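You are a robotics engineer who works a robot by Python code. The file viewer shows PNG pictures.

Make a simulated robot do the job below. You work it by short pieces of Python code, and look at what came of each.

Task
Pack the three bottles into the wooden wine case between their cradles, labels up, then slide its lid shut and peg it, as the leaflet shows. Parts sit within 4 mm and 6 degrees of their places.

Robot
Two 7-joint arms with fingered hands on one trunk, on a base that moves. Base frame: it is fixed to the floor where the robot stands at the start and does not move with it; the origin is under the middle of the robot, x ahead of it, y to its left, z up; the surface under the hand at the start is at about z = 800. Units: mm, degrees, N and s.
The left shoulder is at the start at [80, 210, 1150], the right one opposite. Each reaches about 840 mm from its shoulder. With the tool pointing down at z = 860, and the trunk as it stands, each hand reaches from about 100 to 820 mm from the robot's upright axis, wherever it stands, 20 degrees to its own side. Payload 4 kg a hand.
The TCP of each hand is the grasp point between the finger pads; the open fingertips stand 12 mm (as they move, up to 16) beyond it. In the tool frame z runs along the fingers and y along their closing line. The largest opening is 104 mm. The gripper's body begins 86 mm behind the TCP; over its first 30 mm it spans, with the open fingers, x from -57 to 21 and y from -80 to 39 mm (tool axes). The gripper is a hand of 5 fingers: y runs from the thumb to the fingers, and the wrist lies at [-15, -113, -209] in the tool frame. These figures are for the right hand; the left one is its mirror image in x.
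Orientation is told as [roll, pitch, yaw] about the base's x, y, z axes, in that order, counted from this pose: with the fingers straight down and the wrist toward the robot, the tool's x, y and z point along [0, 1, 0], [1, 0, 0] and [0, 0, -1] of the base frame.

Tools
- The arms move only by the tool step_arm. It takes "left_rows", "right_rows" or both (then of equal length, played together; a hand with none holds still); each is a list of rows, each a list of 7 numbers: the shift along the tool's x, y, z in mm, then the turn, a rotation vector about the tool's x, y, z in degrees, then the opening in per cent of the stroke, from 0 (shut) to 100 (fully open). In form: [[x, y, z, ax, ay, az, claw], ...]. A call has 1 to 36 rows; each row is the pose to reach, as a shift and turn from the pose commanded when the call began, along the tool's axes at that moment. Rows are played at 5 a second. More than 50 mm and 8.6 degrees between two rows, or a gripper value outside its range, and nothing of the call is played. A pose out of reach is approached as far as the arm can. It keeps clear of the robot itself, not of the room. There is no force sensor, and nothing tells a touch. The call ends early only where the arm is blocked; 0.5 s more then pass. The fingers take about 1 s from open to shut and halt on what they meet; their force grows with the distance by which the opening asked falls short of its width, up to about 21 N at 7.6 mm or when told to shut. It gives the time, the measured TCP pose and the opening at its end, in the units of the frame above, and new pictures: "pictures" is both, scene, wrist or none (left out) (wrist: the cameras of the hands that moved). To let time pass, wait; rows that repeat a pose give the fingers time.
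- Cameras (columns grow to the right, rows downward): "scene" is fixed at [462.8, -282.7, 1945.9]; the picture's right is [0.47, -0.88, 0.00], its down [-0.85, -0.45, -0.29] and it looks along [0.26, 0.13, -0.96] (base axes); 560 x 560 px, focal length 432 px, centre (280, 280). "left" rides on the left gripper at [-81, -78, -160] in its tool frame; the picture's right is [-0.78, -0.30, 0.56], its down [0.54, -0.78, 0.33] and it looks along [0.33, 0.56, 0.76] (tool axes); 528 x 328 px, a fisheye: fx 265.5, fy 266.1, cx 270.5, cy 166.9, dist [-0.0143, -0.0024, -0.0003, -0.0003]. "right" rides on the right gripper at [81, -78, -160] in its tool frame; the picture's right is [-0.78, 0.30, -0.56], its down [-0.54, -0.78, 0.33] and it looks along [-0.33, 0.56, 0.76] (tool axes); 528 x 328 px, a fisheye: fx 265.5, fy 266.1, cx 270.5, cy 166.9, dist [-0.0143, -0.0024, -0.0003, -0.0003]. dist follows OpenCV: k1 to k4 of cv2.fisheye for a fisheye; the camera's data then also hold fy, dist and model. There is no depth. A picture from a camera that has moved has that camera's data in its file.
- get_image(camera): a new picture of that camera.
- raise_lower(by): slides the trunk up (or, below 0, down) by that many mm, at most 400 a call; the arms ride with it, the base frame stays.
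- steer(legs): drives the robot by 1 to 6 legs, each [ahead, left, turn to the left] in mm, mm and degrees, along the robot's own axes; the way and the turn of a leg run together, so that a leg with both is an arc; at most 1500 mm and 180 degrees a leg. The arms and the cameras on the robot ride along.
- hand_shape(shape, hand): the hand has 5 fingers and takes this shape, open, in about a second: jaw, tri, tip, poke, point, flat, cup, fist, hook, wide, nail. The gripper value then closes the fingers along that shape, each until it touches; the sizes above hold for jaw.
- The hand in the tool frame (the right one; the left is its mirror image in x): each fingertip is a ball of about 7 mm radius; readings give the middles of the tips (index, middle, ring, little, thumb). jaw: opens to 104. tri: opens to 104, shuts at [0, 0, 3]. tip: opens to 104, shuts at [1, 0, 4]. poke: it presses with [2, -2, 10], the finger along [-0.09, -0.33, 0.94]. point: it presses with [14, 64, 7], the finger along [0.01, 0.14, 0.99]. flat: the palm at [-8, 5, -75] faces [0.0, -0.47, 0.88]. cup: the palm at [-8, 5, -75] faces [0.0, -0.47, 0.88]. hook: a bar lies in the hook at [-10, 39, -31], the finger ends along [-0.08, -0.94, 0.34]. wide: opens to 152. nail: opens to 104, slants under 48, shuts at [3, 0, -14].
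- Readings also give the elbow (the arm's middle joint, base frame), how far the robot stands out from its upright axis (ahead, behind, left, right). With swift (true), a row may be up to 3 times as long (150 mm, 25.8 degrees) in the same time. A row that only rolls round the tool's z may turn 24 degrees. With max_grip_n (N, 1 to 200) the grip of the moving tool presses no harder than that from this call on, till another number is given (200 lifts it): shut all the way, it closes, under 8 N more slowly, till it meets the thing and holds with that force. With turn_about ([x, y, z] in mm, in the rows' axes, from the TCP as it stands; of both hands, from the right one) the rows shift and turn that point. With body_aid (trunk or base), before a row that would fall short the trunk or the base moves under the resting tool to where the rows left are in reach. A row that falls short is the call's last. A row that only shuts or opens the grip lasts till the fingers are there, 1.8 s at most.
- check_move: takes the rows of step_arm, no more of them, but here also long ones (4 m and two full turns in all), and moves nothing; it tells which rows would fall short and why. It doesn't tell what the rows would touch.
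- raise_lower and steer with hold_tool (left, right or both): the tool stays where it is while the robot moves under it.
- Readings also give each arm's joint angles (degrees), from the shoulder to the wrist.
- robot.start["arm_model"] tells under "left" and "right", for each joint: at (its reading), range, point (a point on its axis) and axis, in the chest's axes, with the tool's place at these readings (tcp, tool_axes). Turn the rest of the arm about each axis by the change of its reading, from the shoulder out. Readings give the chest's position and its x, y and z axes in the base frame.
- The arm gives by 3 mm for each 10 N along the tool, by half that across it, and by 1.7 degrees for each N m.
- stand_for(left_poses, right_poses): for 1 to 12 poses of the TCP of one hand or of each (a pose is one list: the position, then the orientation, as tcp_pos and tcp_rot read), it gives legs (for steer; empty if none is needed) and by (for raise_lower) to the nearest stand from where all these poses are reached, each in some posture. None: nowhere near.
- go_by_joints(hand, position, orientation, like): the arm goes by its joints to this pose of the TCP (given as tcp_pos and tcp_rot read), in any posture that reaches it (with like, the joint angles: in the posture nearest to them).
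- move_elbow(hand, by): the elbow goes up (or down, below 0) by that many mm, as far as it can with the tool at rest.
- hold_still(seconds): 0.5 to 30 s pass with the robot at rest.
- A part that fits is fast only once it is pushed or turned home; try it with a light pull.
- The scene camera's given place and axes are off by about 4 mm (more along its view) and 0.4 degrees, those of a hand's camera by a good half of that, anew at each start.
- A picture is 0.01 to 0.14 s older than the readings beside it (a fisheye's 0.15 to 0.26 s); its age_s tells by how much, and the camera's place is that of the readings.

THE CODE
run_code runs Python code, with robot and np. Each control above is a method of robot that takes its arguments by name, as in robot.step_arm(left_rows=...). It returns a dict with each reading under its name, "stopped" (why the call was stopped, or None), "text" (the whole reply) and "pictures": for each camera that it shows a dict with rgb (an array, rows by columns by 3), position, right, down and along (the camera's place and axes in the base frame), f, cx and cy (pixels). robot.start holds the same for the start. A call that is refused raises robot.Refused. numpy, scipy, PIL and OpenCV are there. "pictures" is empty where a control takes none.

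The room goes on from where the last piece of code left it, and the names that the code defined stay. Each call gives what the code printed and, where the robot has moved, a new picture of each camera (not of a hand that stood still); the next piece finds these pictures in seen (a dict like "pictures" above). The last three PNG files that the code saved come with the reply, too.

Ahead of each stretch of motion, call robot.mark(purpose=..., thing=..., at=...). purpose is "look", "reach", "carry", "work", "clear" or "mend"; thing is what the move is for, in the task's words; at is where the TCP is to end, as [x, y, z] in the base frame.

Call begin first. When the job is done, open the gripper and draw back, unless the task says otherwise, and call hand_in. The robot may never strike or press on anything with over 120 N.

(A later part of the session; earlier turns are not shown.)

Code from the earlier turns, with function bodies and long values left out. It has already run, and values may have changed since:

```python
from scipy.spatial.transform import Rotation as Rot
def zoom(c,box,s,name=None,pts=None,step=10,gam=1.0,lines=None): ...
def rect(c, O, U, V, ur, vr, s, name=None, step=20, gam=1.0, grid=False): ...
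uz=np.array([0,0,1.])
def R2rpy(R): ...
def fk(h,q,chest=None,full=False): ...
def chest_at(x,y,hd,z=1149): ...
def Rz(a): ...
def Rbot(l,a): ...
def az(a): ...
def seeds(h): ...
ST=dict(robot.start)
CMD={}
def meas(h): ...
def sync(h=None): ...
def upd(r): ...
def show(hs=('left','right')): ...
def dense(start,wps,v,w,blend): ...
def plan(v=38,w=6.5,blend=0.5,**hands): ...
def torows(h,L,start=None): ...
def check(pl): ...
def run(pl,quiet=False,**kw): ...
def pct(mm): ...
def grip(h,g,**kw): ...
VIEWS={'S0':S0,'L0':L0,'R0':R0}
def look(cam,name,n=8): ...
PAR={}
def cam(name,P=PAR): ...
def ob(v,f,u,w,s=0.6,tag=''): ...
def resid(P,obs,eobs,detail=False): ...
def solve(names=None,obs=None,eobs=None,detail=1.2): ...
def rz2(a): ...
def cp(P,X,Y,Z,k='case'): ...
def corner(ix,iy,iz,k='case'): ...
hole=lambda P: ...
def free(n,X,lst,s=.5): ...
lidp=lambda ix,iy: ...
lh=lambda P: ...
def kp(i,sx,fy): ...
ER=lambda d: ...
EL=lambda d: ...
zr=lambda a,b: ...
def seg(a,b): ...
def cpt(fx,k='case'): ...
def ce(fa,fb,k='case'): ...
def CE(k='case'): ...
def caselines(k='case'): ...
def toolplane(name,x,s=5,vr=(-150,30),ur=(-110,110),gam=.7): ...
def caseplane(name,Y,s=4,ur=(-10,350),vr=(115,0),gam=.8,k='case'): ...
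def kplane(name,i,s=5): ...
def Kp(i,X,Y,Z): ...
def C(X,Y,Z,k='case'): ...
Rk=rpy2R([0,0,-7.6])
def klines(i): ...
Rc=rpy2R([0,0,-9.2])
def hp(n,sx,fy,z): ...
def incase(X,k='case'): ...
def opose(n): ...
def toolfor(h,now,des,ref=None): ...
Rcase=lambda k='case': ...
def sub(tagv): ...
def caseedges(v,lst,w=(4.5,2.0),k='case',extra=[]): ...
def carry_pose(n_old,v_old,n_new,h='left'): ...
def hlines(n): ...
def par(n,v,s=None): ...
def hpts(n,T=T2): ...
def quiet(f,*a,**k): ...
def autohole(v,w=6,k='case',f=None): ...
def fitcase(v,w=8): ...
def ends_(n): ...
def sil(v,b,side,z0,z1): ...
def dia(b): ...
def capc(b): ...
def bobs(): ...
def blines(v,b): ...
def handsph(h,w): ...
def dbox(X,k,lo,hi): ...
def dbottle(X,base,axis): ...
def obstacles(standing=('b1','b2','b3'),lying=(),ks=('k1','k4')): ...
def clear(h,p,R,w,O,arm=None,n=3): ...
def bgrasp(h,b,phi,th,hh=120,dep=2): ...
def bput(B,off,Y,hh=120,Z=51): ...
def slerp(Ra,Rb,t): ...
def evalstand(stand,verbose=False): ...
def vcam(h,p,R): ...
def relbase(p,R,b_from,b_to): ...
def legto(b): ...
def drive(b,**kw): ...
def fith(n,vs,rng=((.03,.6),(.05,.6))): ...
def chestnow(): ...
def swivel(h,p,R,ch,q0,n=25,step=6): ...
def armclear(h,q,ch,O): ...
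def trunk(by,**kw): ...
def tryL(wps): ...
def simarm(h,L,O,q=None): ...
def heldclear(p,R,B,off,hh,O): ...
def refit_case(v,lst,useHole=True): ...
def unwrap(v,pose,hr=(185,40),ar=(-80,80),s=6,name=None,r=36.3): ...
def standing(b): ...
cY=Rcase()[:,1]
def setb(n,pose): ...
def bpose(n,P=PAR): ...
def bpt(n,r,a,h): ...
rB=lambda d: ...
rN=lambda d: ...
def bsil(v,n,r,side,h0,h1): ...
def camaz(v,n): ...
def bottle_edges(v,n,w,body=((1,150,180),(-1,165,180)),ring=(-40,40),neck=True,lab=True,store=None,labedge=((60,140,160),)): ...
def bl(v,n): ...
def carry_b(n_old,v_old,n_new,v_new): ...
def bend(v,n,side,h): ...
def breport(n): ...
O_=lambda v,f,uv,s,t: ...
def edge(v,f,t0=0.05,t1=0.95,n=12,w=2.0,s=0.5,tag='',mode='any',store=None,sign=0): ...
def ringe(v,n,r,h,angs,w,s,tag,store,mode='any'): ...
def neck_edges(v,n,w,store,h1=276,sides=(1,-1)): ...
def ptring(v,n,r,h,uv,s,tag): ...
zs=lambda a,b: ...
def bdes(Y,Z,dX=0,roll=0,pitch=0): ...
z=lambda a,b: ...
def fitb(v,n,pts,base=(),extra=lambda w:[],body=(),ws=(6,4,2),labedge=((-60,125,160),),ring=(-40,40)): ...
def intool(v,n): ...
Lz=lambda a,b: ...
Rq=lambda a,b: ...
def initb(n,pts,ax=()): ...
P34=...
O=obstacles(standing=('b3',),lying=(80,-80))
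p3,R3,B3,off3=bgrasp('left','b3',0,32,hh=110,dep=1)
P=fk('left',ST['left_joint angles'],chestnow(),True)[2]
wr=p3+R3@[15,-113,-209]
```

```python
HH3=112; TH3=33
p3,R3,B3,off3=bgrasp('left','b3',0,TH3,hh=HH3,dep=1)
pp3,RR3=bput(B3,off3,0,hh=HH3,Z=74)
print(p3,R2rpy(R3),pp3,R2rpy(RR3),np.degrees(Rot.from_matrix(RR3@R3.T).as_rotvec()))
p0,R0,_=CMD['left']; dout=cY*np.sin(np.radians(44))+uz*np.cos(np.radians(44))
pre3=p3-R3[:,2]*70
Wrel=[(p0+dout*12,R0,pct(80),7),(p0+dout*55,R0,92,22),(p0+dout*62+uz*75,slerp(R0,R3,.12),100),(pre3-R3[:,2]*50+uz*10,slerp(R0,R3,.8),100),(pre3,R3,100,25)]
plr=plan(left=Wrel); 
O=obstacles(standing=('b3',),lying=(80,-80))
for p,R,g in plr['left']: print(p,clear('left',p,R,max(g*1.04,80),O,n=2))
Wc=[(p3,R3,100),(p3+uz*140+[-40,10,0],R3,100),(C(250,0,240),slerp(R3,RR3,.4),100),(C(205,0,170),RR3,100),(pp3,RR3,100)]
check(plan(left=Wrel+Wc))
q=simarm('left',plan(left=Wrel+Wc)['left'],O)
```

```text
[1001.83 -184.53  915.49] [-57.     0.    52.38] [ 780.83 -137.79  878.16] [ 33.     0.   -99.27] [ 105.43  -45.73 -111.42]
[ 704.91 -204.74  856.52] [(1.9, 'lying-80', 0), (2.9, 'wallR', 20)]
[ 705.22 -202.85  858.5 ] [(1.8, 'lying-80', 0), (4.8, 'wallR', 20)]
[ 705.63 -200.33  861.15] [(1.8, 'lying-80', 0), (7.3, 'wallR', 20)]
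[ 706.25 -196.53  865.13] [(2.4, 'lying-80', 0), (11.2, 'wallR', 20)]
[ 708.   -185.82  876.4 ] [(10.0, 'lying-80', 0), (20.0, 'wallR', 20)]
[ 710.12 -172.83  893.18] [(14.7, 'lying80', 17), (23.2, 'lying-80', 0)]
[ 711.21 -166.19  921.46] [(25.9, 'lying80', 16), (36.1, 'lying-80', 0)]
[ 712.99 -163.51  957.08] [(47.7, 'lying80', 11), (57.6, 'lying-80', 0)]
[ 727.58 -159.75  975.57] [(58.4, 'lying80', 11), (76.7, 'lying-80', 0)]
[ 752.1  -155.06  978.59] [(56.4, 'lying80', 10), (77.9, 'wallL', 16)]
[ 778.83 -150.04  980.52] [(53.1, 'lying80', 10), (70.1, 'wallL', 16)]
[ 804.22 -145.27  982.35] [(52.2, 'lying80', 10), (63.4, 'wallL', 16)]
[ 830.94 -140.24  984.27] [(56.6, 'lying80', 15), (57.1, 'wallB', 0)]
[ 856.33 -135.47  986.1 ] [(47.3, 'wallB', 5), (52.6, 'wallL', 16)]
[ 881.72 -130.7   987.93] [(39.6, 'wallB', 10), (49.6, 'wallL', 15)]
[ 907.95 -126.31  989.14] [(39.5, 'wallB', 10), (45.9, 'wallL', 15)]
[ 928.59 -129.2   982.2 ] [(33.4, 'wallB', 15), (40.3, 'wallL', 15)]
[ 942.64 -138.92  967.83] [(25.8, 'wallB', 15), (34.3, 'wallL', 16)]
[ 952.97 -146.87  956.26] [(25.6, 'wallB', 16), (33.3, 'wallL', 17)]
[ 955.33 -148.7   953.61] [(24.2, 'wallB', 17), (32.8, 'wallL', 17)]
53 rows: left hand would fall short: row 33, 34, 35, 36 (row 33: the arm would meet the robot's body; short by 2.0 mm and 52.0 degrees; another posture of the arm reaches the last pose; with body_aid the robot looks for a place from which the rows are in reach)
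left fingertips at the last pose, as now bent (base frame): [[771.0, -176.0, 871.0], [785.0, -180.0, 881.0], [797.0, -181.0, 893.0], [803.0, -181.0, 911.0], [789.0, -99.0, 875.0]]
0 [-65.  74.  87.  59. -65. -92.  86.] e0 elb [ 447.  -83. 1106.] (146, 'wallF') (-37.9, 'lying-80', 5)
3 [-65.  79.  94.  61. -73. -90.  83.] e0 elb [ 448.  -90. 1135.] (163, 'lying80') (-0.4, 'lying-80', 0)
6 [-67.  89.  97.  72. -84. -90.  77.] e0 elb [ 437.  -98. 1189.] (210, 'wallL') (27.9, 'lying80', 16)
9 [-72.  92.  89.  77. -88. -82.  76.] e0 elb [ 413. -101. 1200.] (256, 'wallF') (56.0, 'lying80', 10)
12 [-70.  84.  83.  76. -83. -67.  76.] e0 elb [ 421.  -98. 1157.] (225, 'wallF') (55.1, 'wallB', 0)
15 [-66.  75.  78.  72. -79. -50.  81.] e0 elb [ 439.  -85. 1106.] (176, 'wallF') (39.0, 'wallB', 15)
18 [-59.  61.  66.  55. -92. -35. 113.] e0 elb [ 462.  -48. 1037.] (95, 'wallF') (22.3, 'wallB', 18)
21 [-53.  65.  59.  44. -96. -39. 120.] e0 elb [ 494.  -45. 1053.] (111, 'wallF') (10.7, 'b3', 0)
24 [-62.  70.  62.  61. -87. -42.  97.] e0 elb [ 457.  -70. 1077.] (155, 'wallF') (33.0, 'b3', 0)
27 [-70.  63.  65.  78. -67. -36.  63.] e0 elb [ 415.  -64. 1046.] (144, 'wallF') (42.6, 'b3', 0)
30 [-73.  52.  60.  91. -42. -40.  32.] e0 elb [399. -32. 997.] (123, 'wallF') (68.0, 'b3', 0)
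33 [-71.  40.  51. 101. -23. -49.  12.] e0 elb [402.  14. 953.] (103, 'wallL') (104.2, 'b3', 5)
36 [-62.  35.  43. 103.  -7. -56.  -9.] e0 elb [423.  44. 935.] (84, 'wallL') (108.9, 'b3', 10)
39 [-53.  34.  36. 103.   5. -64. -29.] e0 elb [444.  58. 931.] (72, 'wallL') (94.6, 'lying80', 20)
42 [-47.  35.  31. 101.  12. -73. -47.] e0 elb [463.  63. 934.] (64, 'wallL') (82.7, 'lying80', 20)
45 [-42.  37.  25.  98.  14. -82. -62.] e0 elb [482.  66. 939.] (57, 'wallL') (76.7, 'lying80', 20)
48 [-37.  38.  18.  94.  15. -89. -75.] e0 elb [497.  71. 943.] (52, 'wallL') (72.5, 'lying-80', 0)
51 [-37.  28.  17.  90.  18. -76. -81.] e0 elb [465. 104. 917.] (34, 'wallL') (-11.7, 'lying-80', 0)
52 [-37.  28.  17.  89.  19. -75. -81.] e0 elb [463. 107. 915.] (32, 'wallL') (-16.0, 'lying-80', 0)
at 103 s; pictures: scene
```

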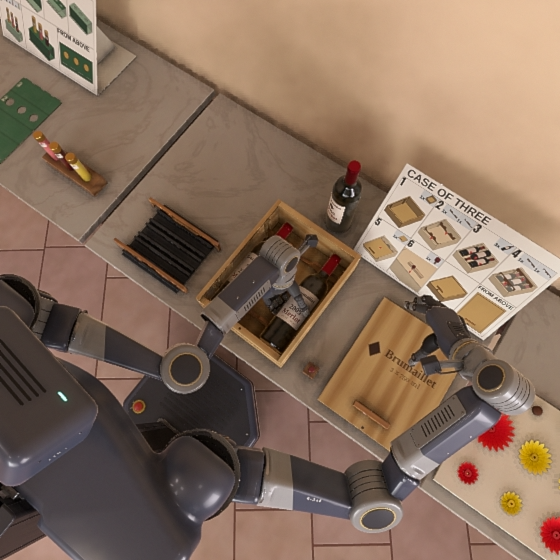

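```python
for sh in ([100,20,0],[120,0,0]):
    sh=np.array(sh,float)
    Wc=[(p3,R3,100),(p3+uz*130+[-10,10,0],R3,100),(C(270,0,240)+sh,slerp(R3,RR3,.35),100),(C(205,0,170)+sh,RR3,100),(pp3+sh,RR3,100)]
    check(plan(left=Wrel+Wc))
def chestat(b,z=1190):
    return np.array([b[0]+2,b[1]-6,z]),Rz(b[2])
print(Rk, R2rpy(Rk), R2rpy(Rc))
O=obstacles(standing=(),lying=(80,-80,0),ks=())
for b in ((170,-15,-8.7),(150,-30,-8.7),(150,0,-8.7),(130,-40,-8.7)):
    ch=chestat(b); print(b)
    for nm,p,R in (('put',pp3,RR3),('k1',Kp(1,0,0,40),Rk),('k4',Kp(4,0,0,40),Rk),('F',C(67.6,0,88),Rc),('Fh',C(67.6,0,160),Rc),('B',C(274.8,0,88),Rc),('Bh',C(274.8,0,160),Rc)):
        qs=swivel('left',p,R,ch,np.array([-20,60,20,80,-20,-90,-20 if nm!='put' else -70.]))
        print('  ',nm,len(qs),qs[0].round() if qs else None,qs[-1].round() if qs else None)
```

```text
52 rows: left hand would fall short: row 33, 34, 35, 36 (row 33: the arm would meet the robot's body; short by 2.0 mm and 54.0 degrees; another posture of the arm reaches the last pose; with body_aid the robot looks for a place from which the rows are in reach)
left fingertips at the last pose, as now bent (base frame): [[871.0, -157.0, 871.0], [885.0, -160.0, 881.0], [897.0, -161.0, 893.0], [903.0, -161.0, 912.0], [889.0, -79.0, 875.0]]
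52 rows: left hand would fall short: row 33, 34, 35, 36 (row 33: joint 4 at its end (1 is at the shoulder); short by 6.0 mm and 176.0 degrees; another posture of the arm reaches the last pose; with body_aid the robot looks for a place from which the rows are in reach)
left fingertips at the last pose, as now bent (base frame): [[891.0, -177.0, 871.0], [905.0, -180.0, 881.0], [917.0, -181.0, 893.0], [923.0, -181.0, 912.0], [909.0, -99.0, 875.0]]
[[ 0.13  0.99  0.  ]
 [ 0.99 -0.13  0.  ]
 [ 0.    0.   -1.  ]] [ 0.   0.  -7.6] [ 0.   0.  -9.2]
(170, -15, -8.7)
   put 51 [ 20.  69. -87.  68.  78. -37. -58.] [ -44.   92.  123.   68.  -50.  -59. -150.]
   k1 51 [ 80.   6. -59. 116.  15. -83. -15.] [-38.  76. 116. 116. -27. -73. -95.]
   k4 51 [ 58.  49. -73.  85.  36. -64.  20.] [-19.  97. 129.  85. -54. -42. -93.]
   F 51 [ 10.  53. -74.  95.  17. -93.  67.] [-79.  98. 118.  95. -79. -27. -26.]
   Fh 51 [  -3.   48.  -47.   98.    8. -107.   51.] [ -73.  121.  128.   98. -117.  -17.   -8.]
   B 51 [ -4.  80. -91.  39.  55. -57.  54.] [ -40.   91.  124.   39. -125.  -34.   10.]
   Bh 51 [ -3.  87. -87.  42.  58. -64.  51.] [ -41.   99.  122.   42. -126.  -40.    8.]
(150, -30, -8.7)
   put 51 [ 21.  70. -87.  64.  84. -37. -66.] [ -39.   92.  124.   64.  -53.  -59. -150.]
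   k1 51 [ 80.  14. -62. 111.  21. -81. -10.] [ -29.   84.  119.  111.  -33.  -68. -103.]
   k4 51 [ 57.  53. -74.  79.  40. -61.  18.] [-13.  97. 131.  79. -59. -40. -91.]
   F 51 [ 14.  54. -75.  94.  20. -90.  65.] [-75.  98. 118.  94. -76. -28. -32.]
   Fh 51 [   2.   50.  -49.   97.   11. -104.   49.] [ -68.  122.  129.   97. -113.  -17.  -16.]
   B 51 [ -4.  80. -91.  34.  58. -54.  49.] [ -35.   90.  125.   34. -126.  -35.   10.]
   Bh 51 [ -2.  87. -88.  38.  61. -62.  46.] [ -37.   98.  123.   38. -127.  -41.    7.]
(150, 0, -8.7)
   put 51 [ 15.  72. -88.  60.  85. -35. -63.] [ -41.   92.  125.   60.  -55.  -55. -147.]
   k1 51 [ 76.  12. -64. 112.  16. -81.  -5.] [-38.  81. 117. 112. -30. -67. -95.]
   k4 51 [ 54.  54. -75.  80.  38. -61.  23.] [-18.  97. 130.  80. -58. -39. -88.]
   F 51 [  9.  59. -77.  89.  23. -89.  70.] [-76.  97. 118.  89. -85. -27. -20.]
   Fh 51 [  -1.   55.  -53.   92.   14. -103.   55.] [ -71.  118.  126.   92. -119.  -21.   -5.]
   B 51 [-11.  81. -93.  25.  62. -53.  47.] [ -34.   88.  124.   25. -133.  -39.   19.]
   Bh 51 [ -9.  88. -90.  29.  64. -60.  45.] [ -36.   96.  123.   29. -132.  -44.   16.]
(130, -40, -8.7)
   put 51 [ 20.  71. -87.  59.  91. -37. -73.] [ -35.   92.  125.   59.  -56.  -59. -149.]
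   k1 51 [ 79.  22. -65. 107.  25. -78.  -5.] [ -23.   89.  121.  107.  -37.  -64. -105.]
   k4 51 [ 55.  57. -75.  73.  45. -57.  17.] [ -9.  97. 134.  73. -64. -38. -88.]
   F 51 [ 16.  56. -76.  92.  22. -87.  64.] [-70.  98. 118.  92. -75. -29. -35.]
   Fh 51 [   5.   52.  -51.   95.   14. -101.   49.] [ -64.  121.  129.   95. -110.  -18.  -21.]
   B 51 [ -6.  81. -92.  27.  63. -51.  43.] [ -30.   88.  125.   27. -129.  -37.   12.]
   Bh 51 [ -4.  88. -89.  31.  65. -59.  41.] [ -32.   97.  124.   31. -129.  -43.    9.]
at 103 s; pictures: scene
```

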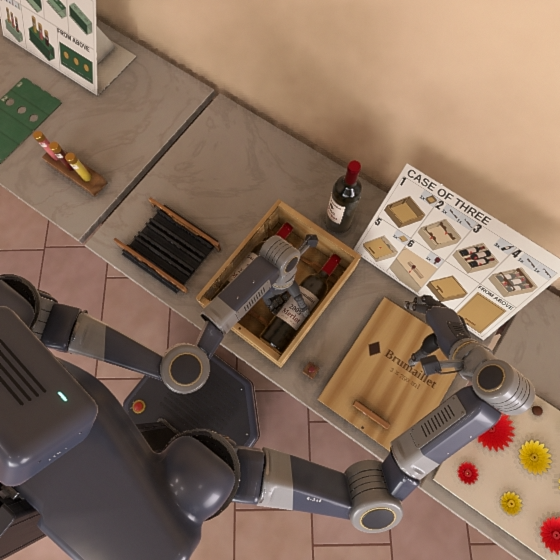

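```python
robot.mark(purpose='clear',thing='second bottle',at=[float(x) for x in Wrel[1][0]])
grip('left',pct(79))
Wrel=[(p0+dout*12,R0,pct(80),7),(p0+dout*55,R0,92,22),(p0+dout*62+uz*75,slerp(R0,R3,.12),100),(pre3-R3[:,2]*50+uz*10,slerp(R0,R3,.8),100),(pre3+uz*4,R3,100,25)]
plr=plan(left=Wrel)
robot.mark(purpose='reach',thing='third bottle',at=[float(x) for x in pre3])
run(plr)
look('left','L35'); look('right','R35'); look('scene','S35')
setb('q35',(np.r_[PAR['b3'][:2],PAR['zt']],Rbot(az(PAR['b3'][2]),uz)))
zoom(cam('L35'),(100,0,528,328),3.5,'a.png',lines=bl('L35','q35'),gam=.8)
zoom(cam('R35'),(0,0,328,260),5,'b.png',lines=bl('R35','q35')+bl('R35','q34'),gam=.8)
```

```text
t 104.6 stopped None base [272.7, 7.0, -8.7] chest [274.6, 1.9, 1190.0]
left [ 704.7 -207.   857.5] [10.7, 46.6, 79.8] w 78.6 | meas-cmd [-0.14 -1.85  1.41] [ 0.14 -0.21 -0.29] 
   q [-65.0, 71.7, 82.9, 59.9, -60.7, -94.5, 87.1] elbow [442.8, -77.9, 1091.8]
t 108.6 stopped None base [272.7, 7.0, -8.7] chest [274.8, 2.1, 1190.1]
left [ 955.8 -149.7  957.5] [-57.2, -0.1, 52.2] w 98.1 | meas-cmd [ 0.47 -1.   -0.11] [-0.04 -0.22 -0.18] 
   q [-58.2, 54.1, 52.7, 60.2, -77.7, -42.1, 110.3] elbow [461.0, -27.0, 1006.0]
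at 109 s; pictures: scene, left, a.png, b.png
```

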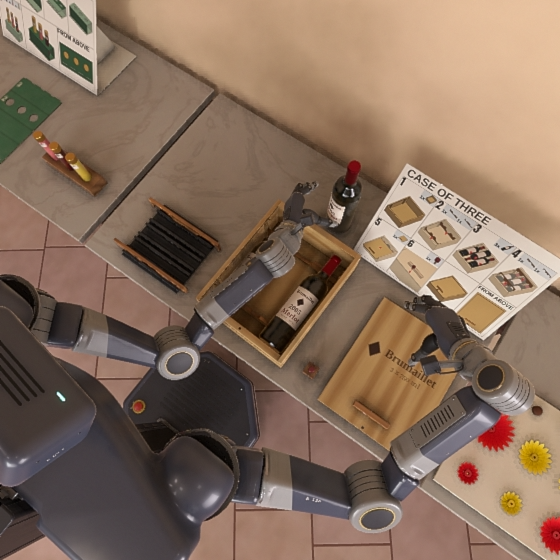

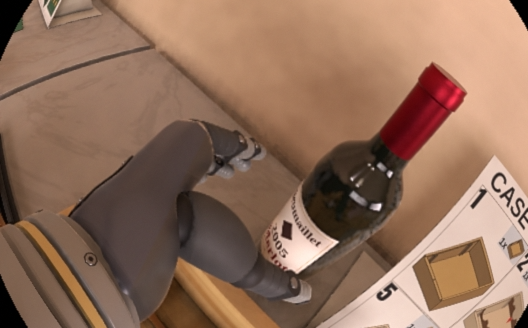

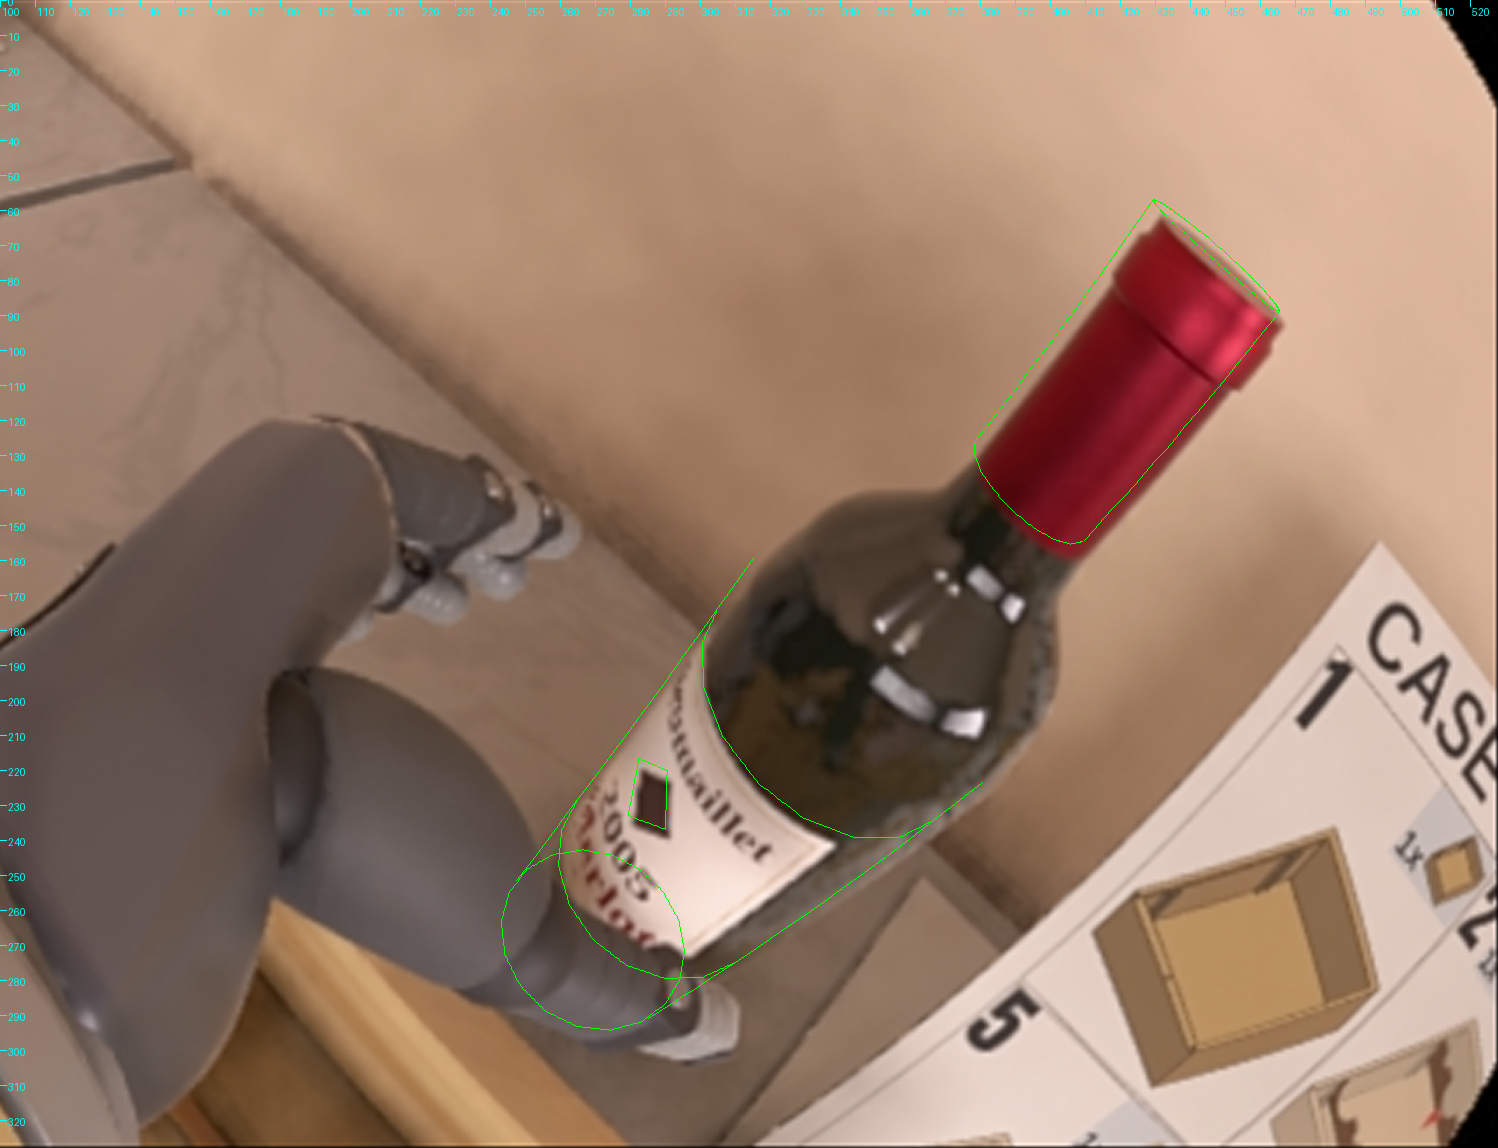

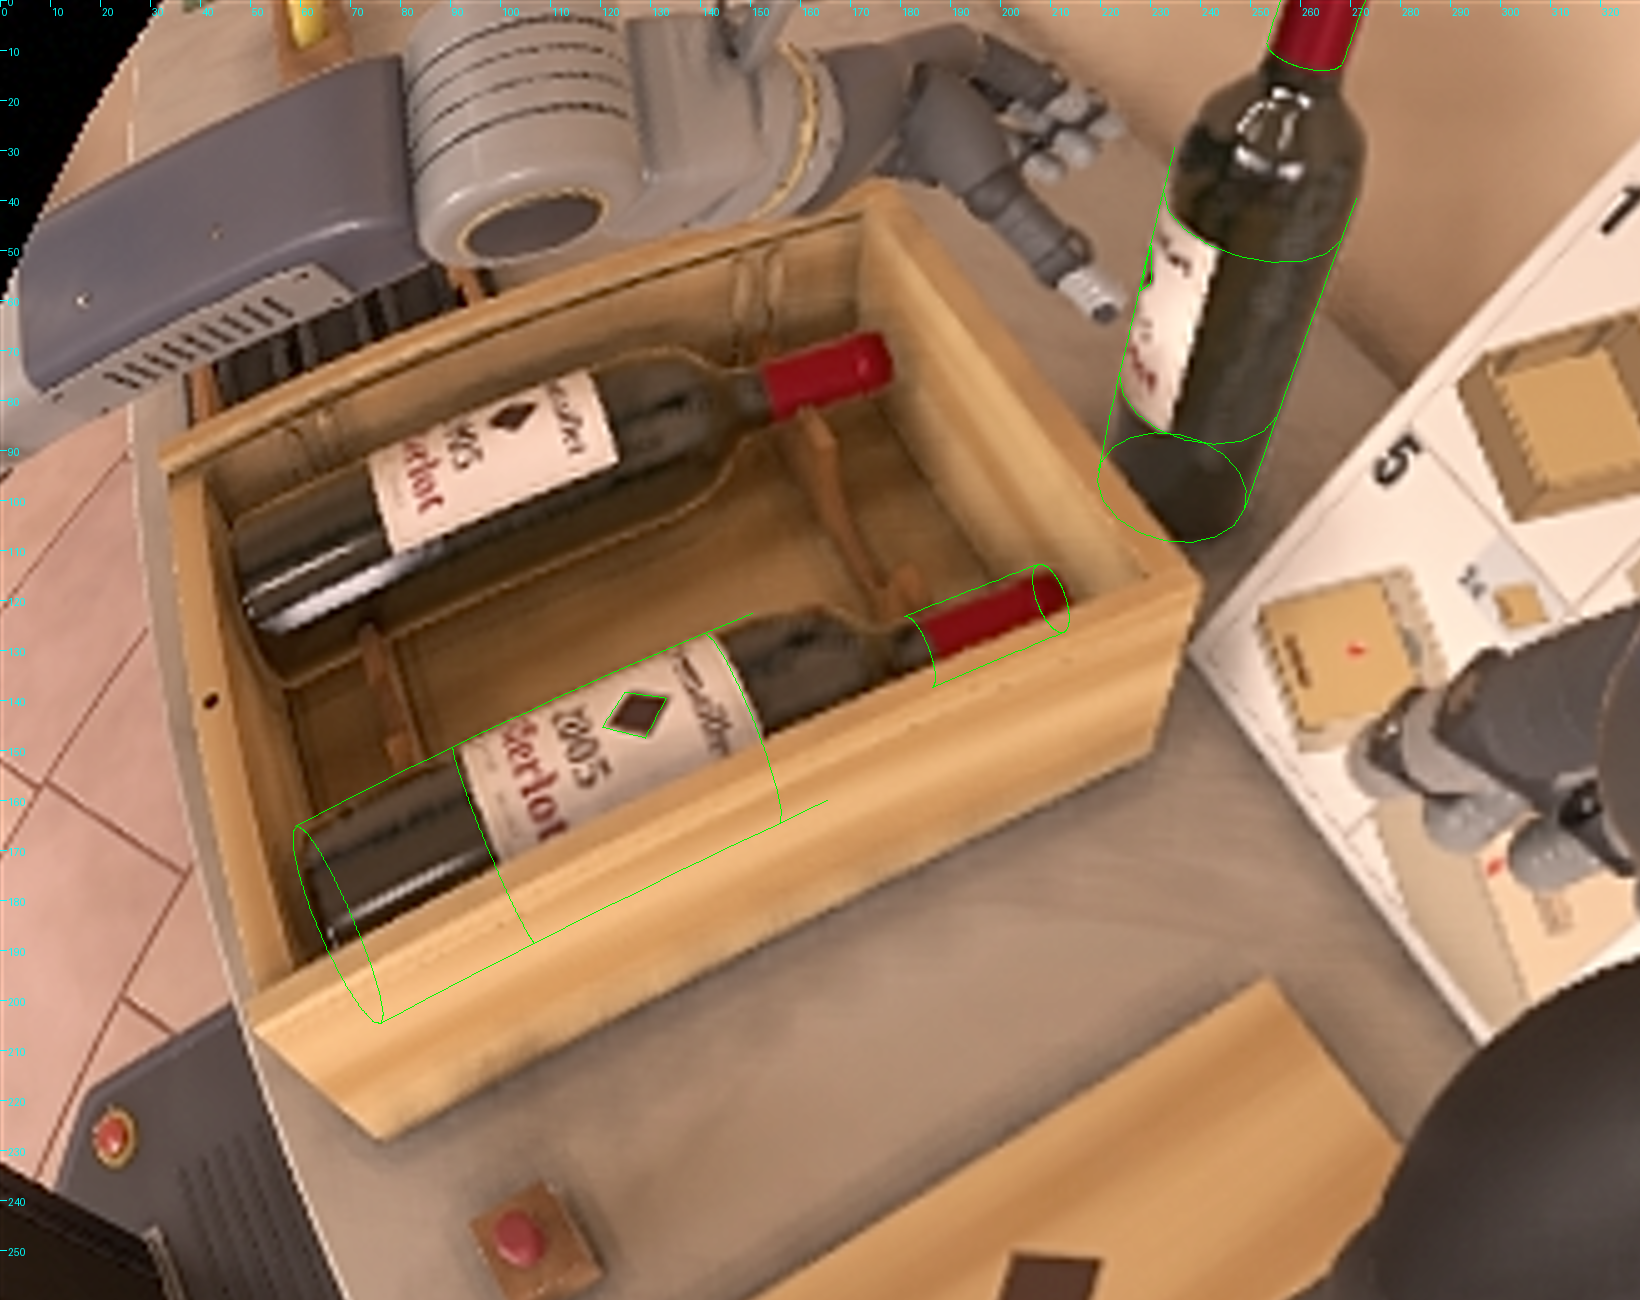

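```python
par('v_L35',np.zeros(6),[.7,.7,.7,.1,.1,.1])
P35=[('L35','lc+',Lz(835,846)),('L35','lb+',Lz(690,957)),('L35','dt',Lz(668,776)),('L35','db',Lz(634,822)),('L35','dl',Lz(643,767)),('L35','dr',Lz(669,837))]
par('q35',np.zeros(6),[10,10,10,.2,.2,20])
fitb('L35','q35',P35,ws=(6,4,2),labedge=((60,70,160),),ring=(-40,20))
pb,Rb=bpose('q35'); print(pb,np.degrees(np.arctan2(Rb[1,0],Rb[0,0])),Rb[:,2])
zoom(cam('L35'),(100,0,528,328),3.5,'a.png',lines=bl('L35','q35'),gam=.8)
```

```text
rms 3.0729637886698984 [0.32 0.38 0.36 0.16 0.17 0.66]
q35 base [434.04 -14.53  -3.84] h120 [434.01 -14.58 116.16] top [433.96 -14.66 291.16] label roll 90.0
[1004.37 -188.51  798.39] 142.17874124670985 [-0. -0.  1.]
at 109 s; pictures: a.png
```

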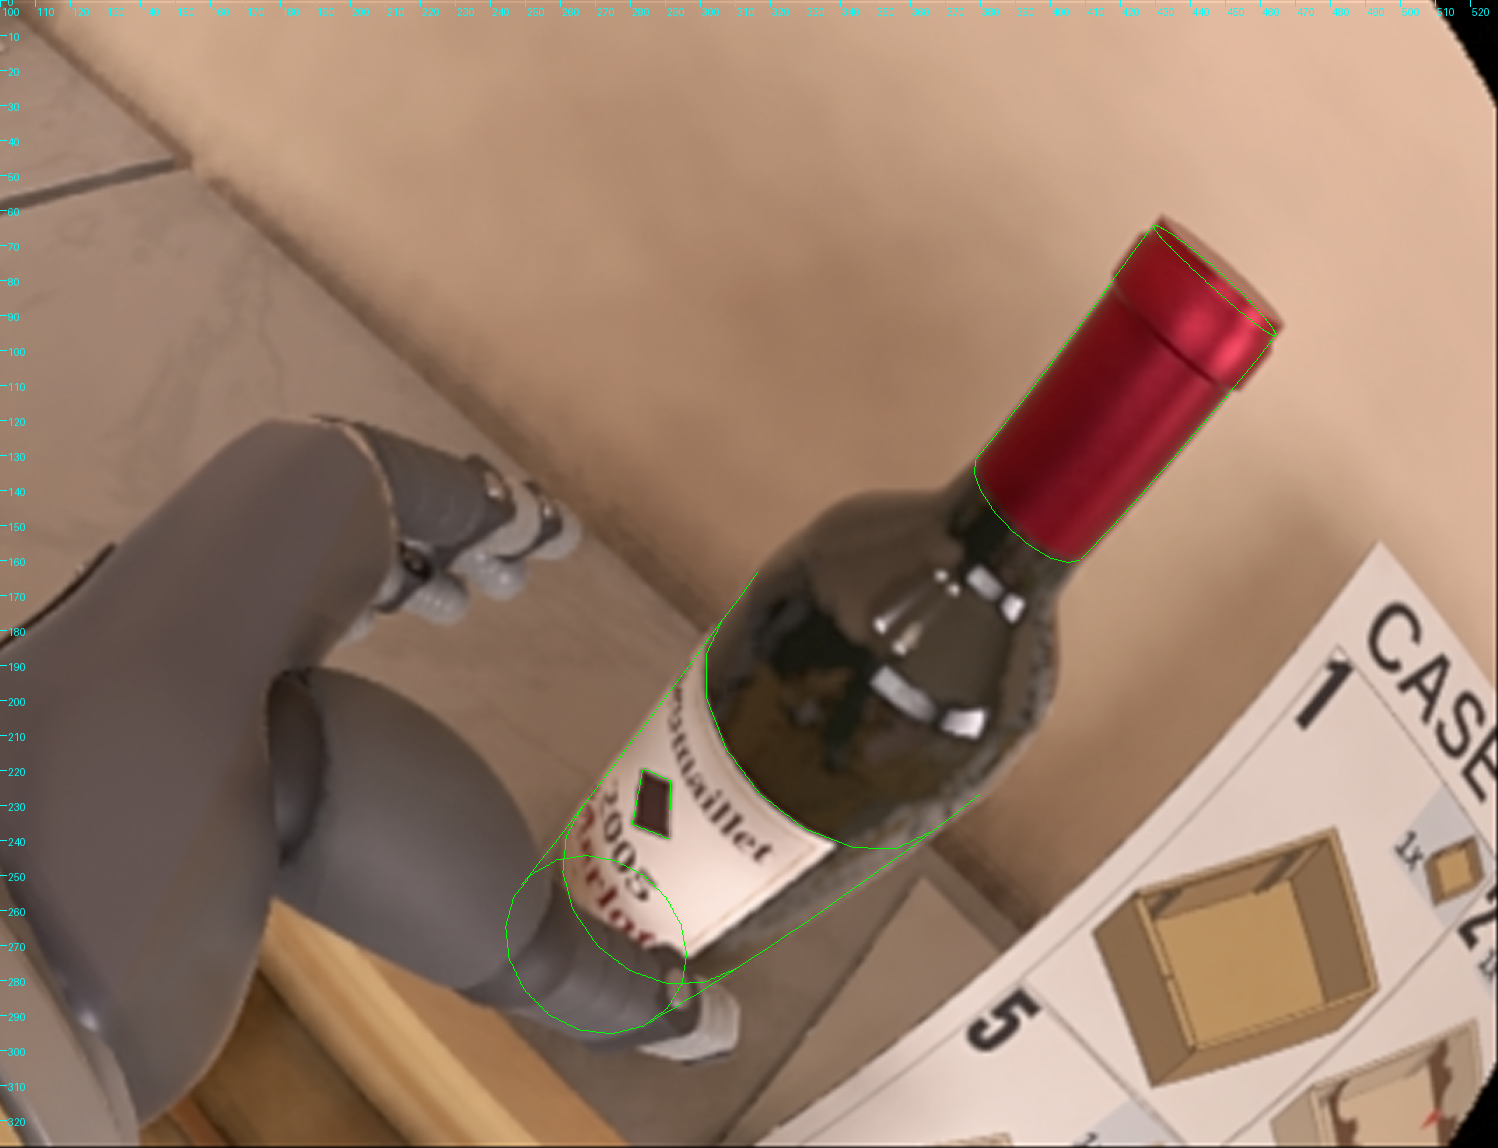

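```python
par('q35',np.zeros(6),[10,10,.3,.15,.15,20])
P35=[p for p in P35 if p[1]!='lb+']
fitb('L35','q35',P35,ws=(6,4,2),labedge=((60,80,160),),ring=(-40,20))
pb,Rb=bpose('q35'); print(pb,np.degrees(np.arctan2(Rb[1,0],Rb[0,0])),Rb[:,2])
zoom(cam('L35'),(100,0,528,328),3.5,'a.png',lines=bl('L35','q35')+caselines(),gam=.8)
```

```text
rms 1.4063018610942026 [0.27 0.32 0.23 0.13 0.13 0.6 ]
q35 base [432.33 -15.25  -1.52] h120 [431.83 -14.98 118.48] top [431.12 -14.59 293.48] label roll 90.5
[1002.56 -188.95  800.72] 141.1424116703073 [-0.  0.  1.]
at 109 s; pictures: a.png
```

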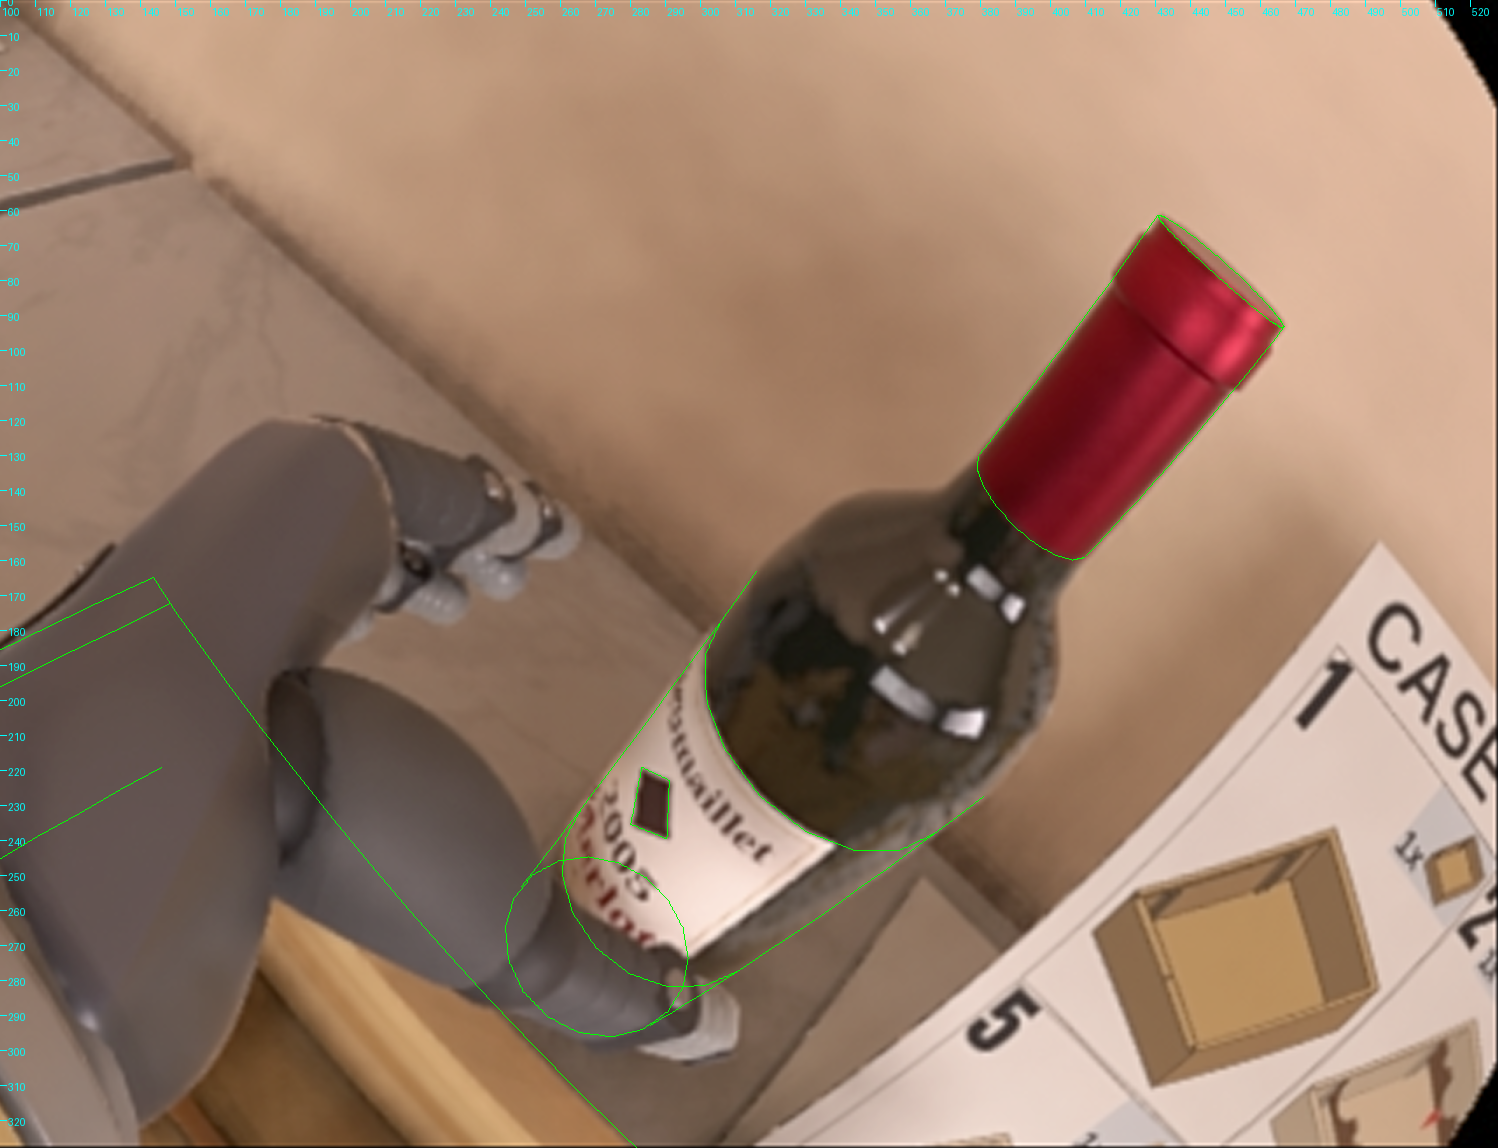

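```python
PAR['b3'][:]=[1002.3,-188.1,141.6]
HH3=111; p3,R3,B3,off3=bgrasp('left','b3',-3,TH3,hh=HH3,dep=-1.5); p3=p3-uz*1.0
O=obstacles(standing=(),lying=(80,-80))
print(p3,R2rpy(R3),clear('left',p3,R3,100,O),clear('left',p3,R3,68,O))
pl=plan(left=[(p3-R3[:,2]*25+uz*2,R3,96,22),(p3,R3,90,11)]); check(pl)
robot.mark(purpose='reach',thing='third bottle',at=[float(x) for x in p3])
run(pl)
look('left','L36'); look('right','R36')
setb('q36',(np.r_[PAR['b3'][:2],PAR['zt']-1],Rbot(az(PAR['b3'][2]),uz)))
zoom(cam('L36'),(100,0,528,328),3.5,'a.png',lines=bl('L36','q36'),gam=.8)
zoom(cam('R36'),(130,0,290,130),9,'b.png',gam=.8)
```

```text
[ 999.31 -185.36  914.85] [-57.   -0.   54.6] [(3.0, 'wallB', 28), (60.0, 'lying80', 28), (66.8, 'wallL', 18)] [(3.0, 'wallB', 28), (60.0, 'lying80', 28), (66.8, 'wallL', 19)]
7 rows: every row is in reach
left fingertips at the last pose, as now bent (base frame): [[1039.0, -142.0, 919.0], [1032.0, -137.0, 904.0], [1023.0, -130.0, 892.0], [1001.0, -117.0, 890.0], [967.0, -236.0, 914.0]]
t 110.3 stopped None base [272.7, 7.0, -8.7] chest [275.0, 2.1, 1190.1]
left [ 999.5 -187.8  915. ] [-56.8, -0.1, 54.1] w 93.8 | meas-cmd [ 0.19 -2.44  0.15] [ 0.2  0.1 -0.5] 
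   q [-44.4, 61.1, 41.7, 29.4, -93.8, -42.8, 137.8] elbow [528.1, -11.8, 1032.9]
at 110 s; pictures: scene, left, a.png, b.png
```

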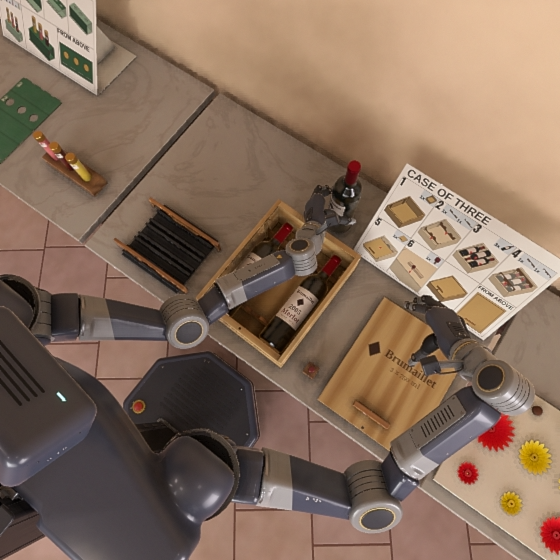

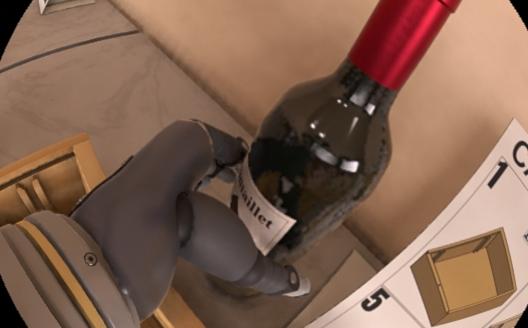

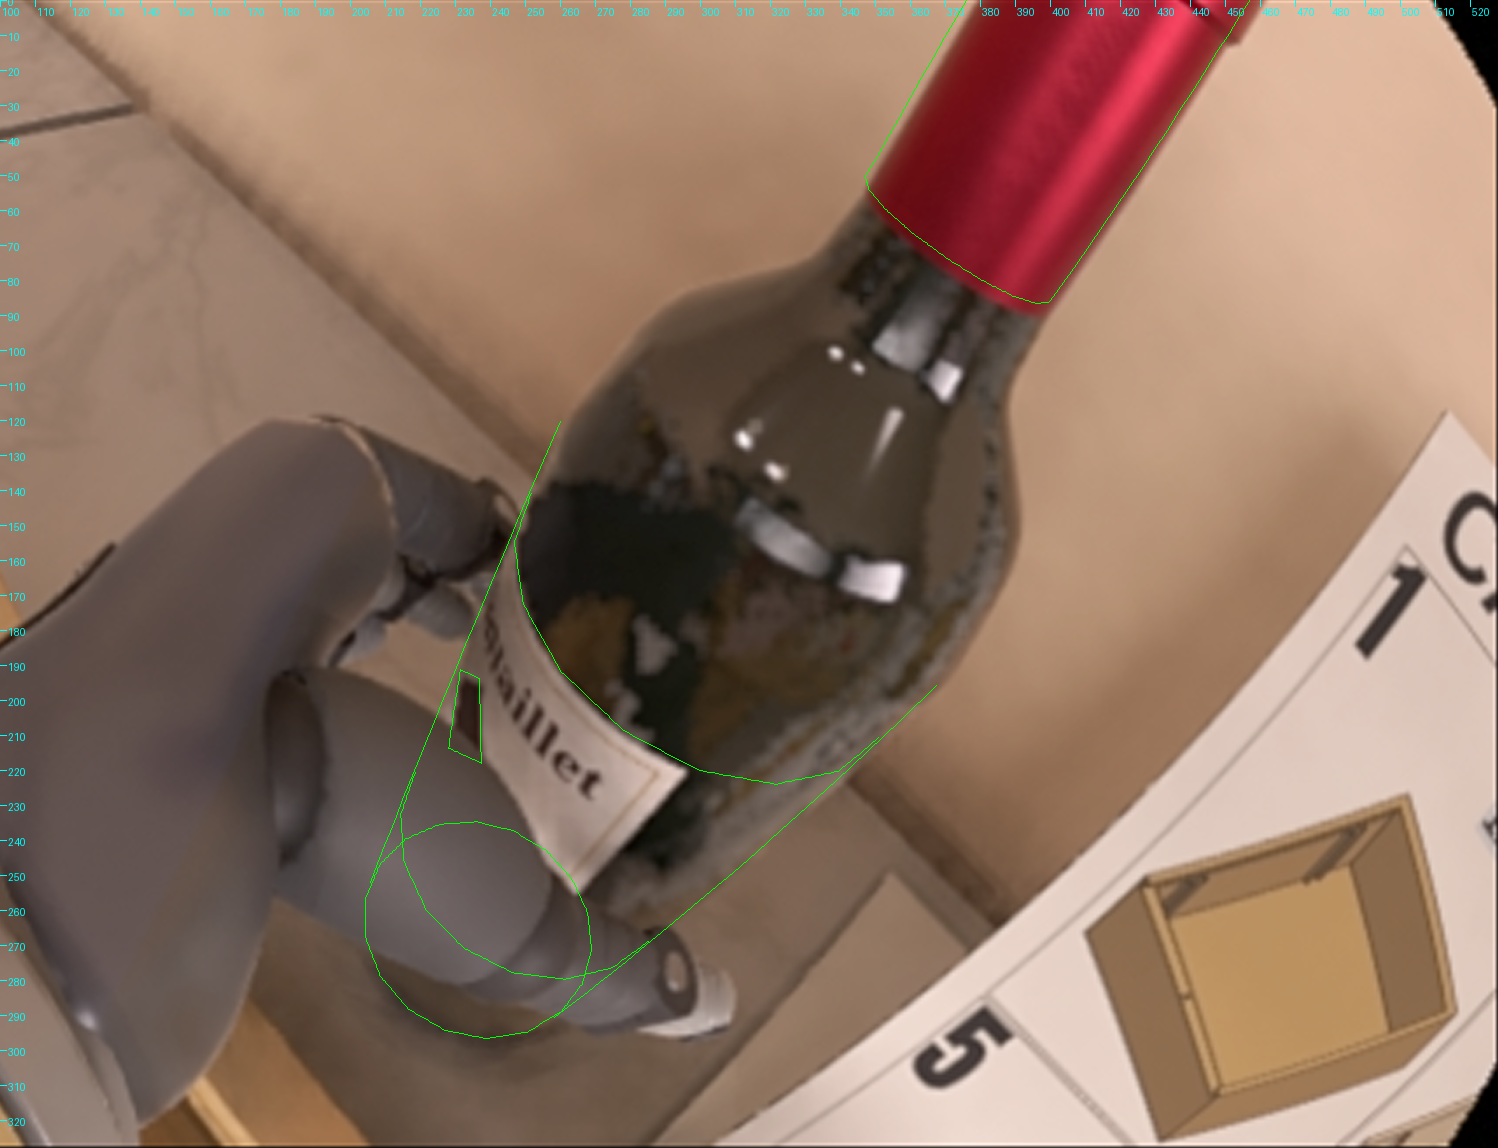

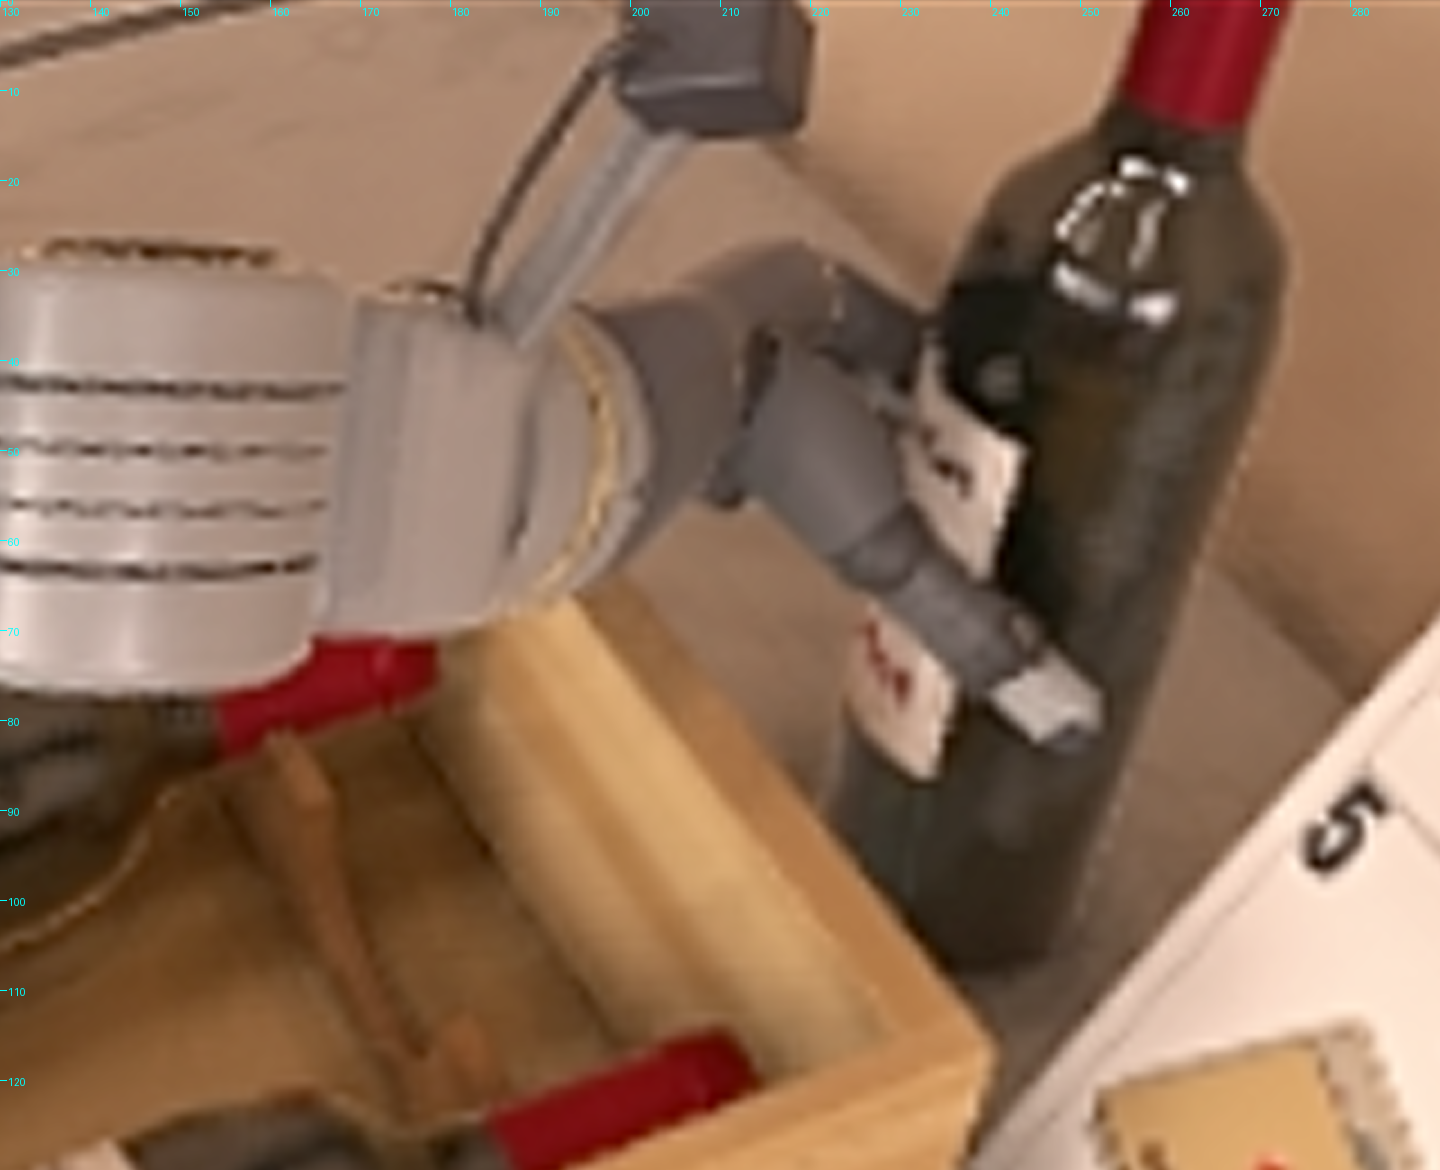

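```python
par('v_L36',np.zeros(6),[.7,.7,.7,.1,.1,.1])
par('q36',np.zeros(6),[10,10,1.5,.3,.3,20])
P36=[('L36','lc+',Lz(688,771))]
fitb('L36','q36',P36,ws=(6,4,2),labedge=((60,125,160),),ring=(-10,50))
intool('L36','q36')
pb,Rb=bpose('q36'); print(pb); pm,Rm=meas('left'); print('axis at hh in tool',Rm.T@(pb+Rb[:,2]*HH3-pm),off3)
zoom(cam('L36'),(100,0,528,328),3.5,'a.png',lines=bl('L36','q36'),gam=.8)
d=np.abs(VIEWS['R36']['rgb'].astype(float)-VIEWS['R35']['rgb'].astype(float)).mean(2); print(d[150:230,60:230].max())
```

```text
no edge L36 foil
rms 0.8565864473224352 [0.44 0.42 0.19 0.22 0.25 0.72]
q36 base [431.77 -16.03  -4.44] h120 [433.29 -15.29 115.55] top [435.51 -14.22 290.53] label roll 89.1
axis in tool [-0.84  0.01 -0.54] pitch 32.7 label [ 0.54  0.05 -0.84]
   tip h 119.1  r 47.6 depth 4.5
   tip h 106.6  r 52.4 depth -5.8
   tip h 94.4  r 56.7 depth -17.9
   tip h 91.6  r 65.7 depth -41.0
   tip h 115.6  r 55.9 depth -0.9
[1001.89 -189.63  797.8 ]
axis at hh in tool [3.03 1.15 6.72] [ 0.  -0.5  4.8]
72.0
at 110 s; pictures: a.png
```

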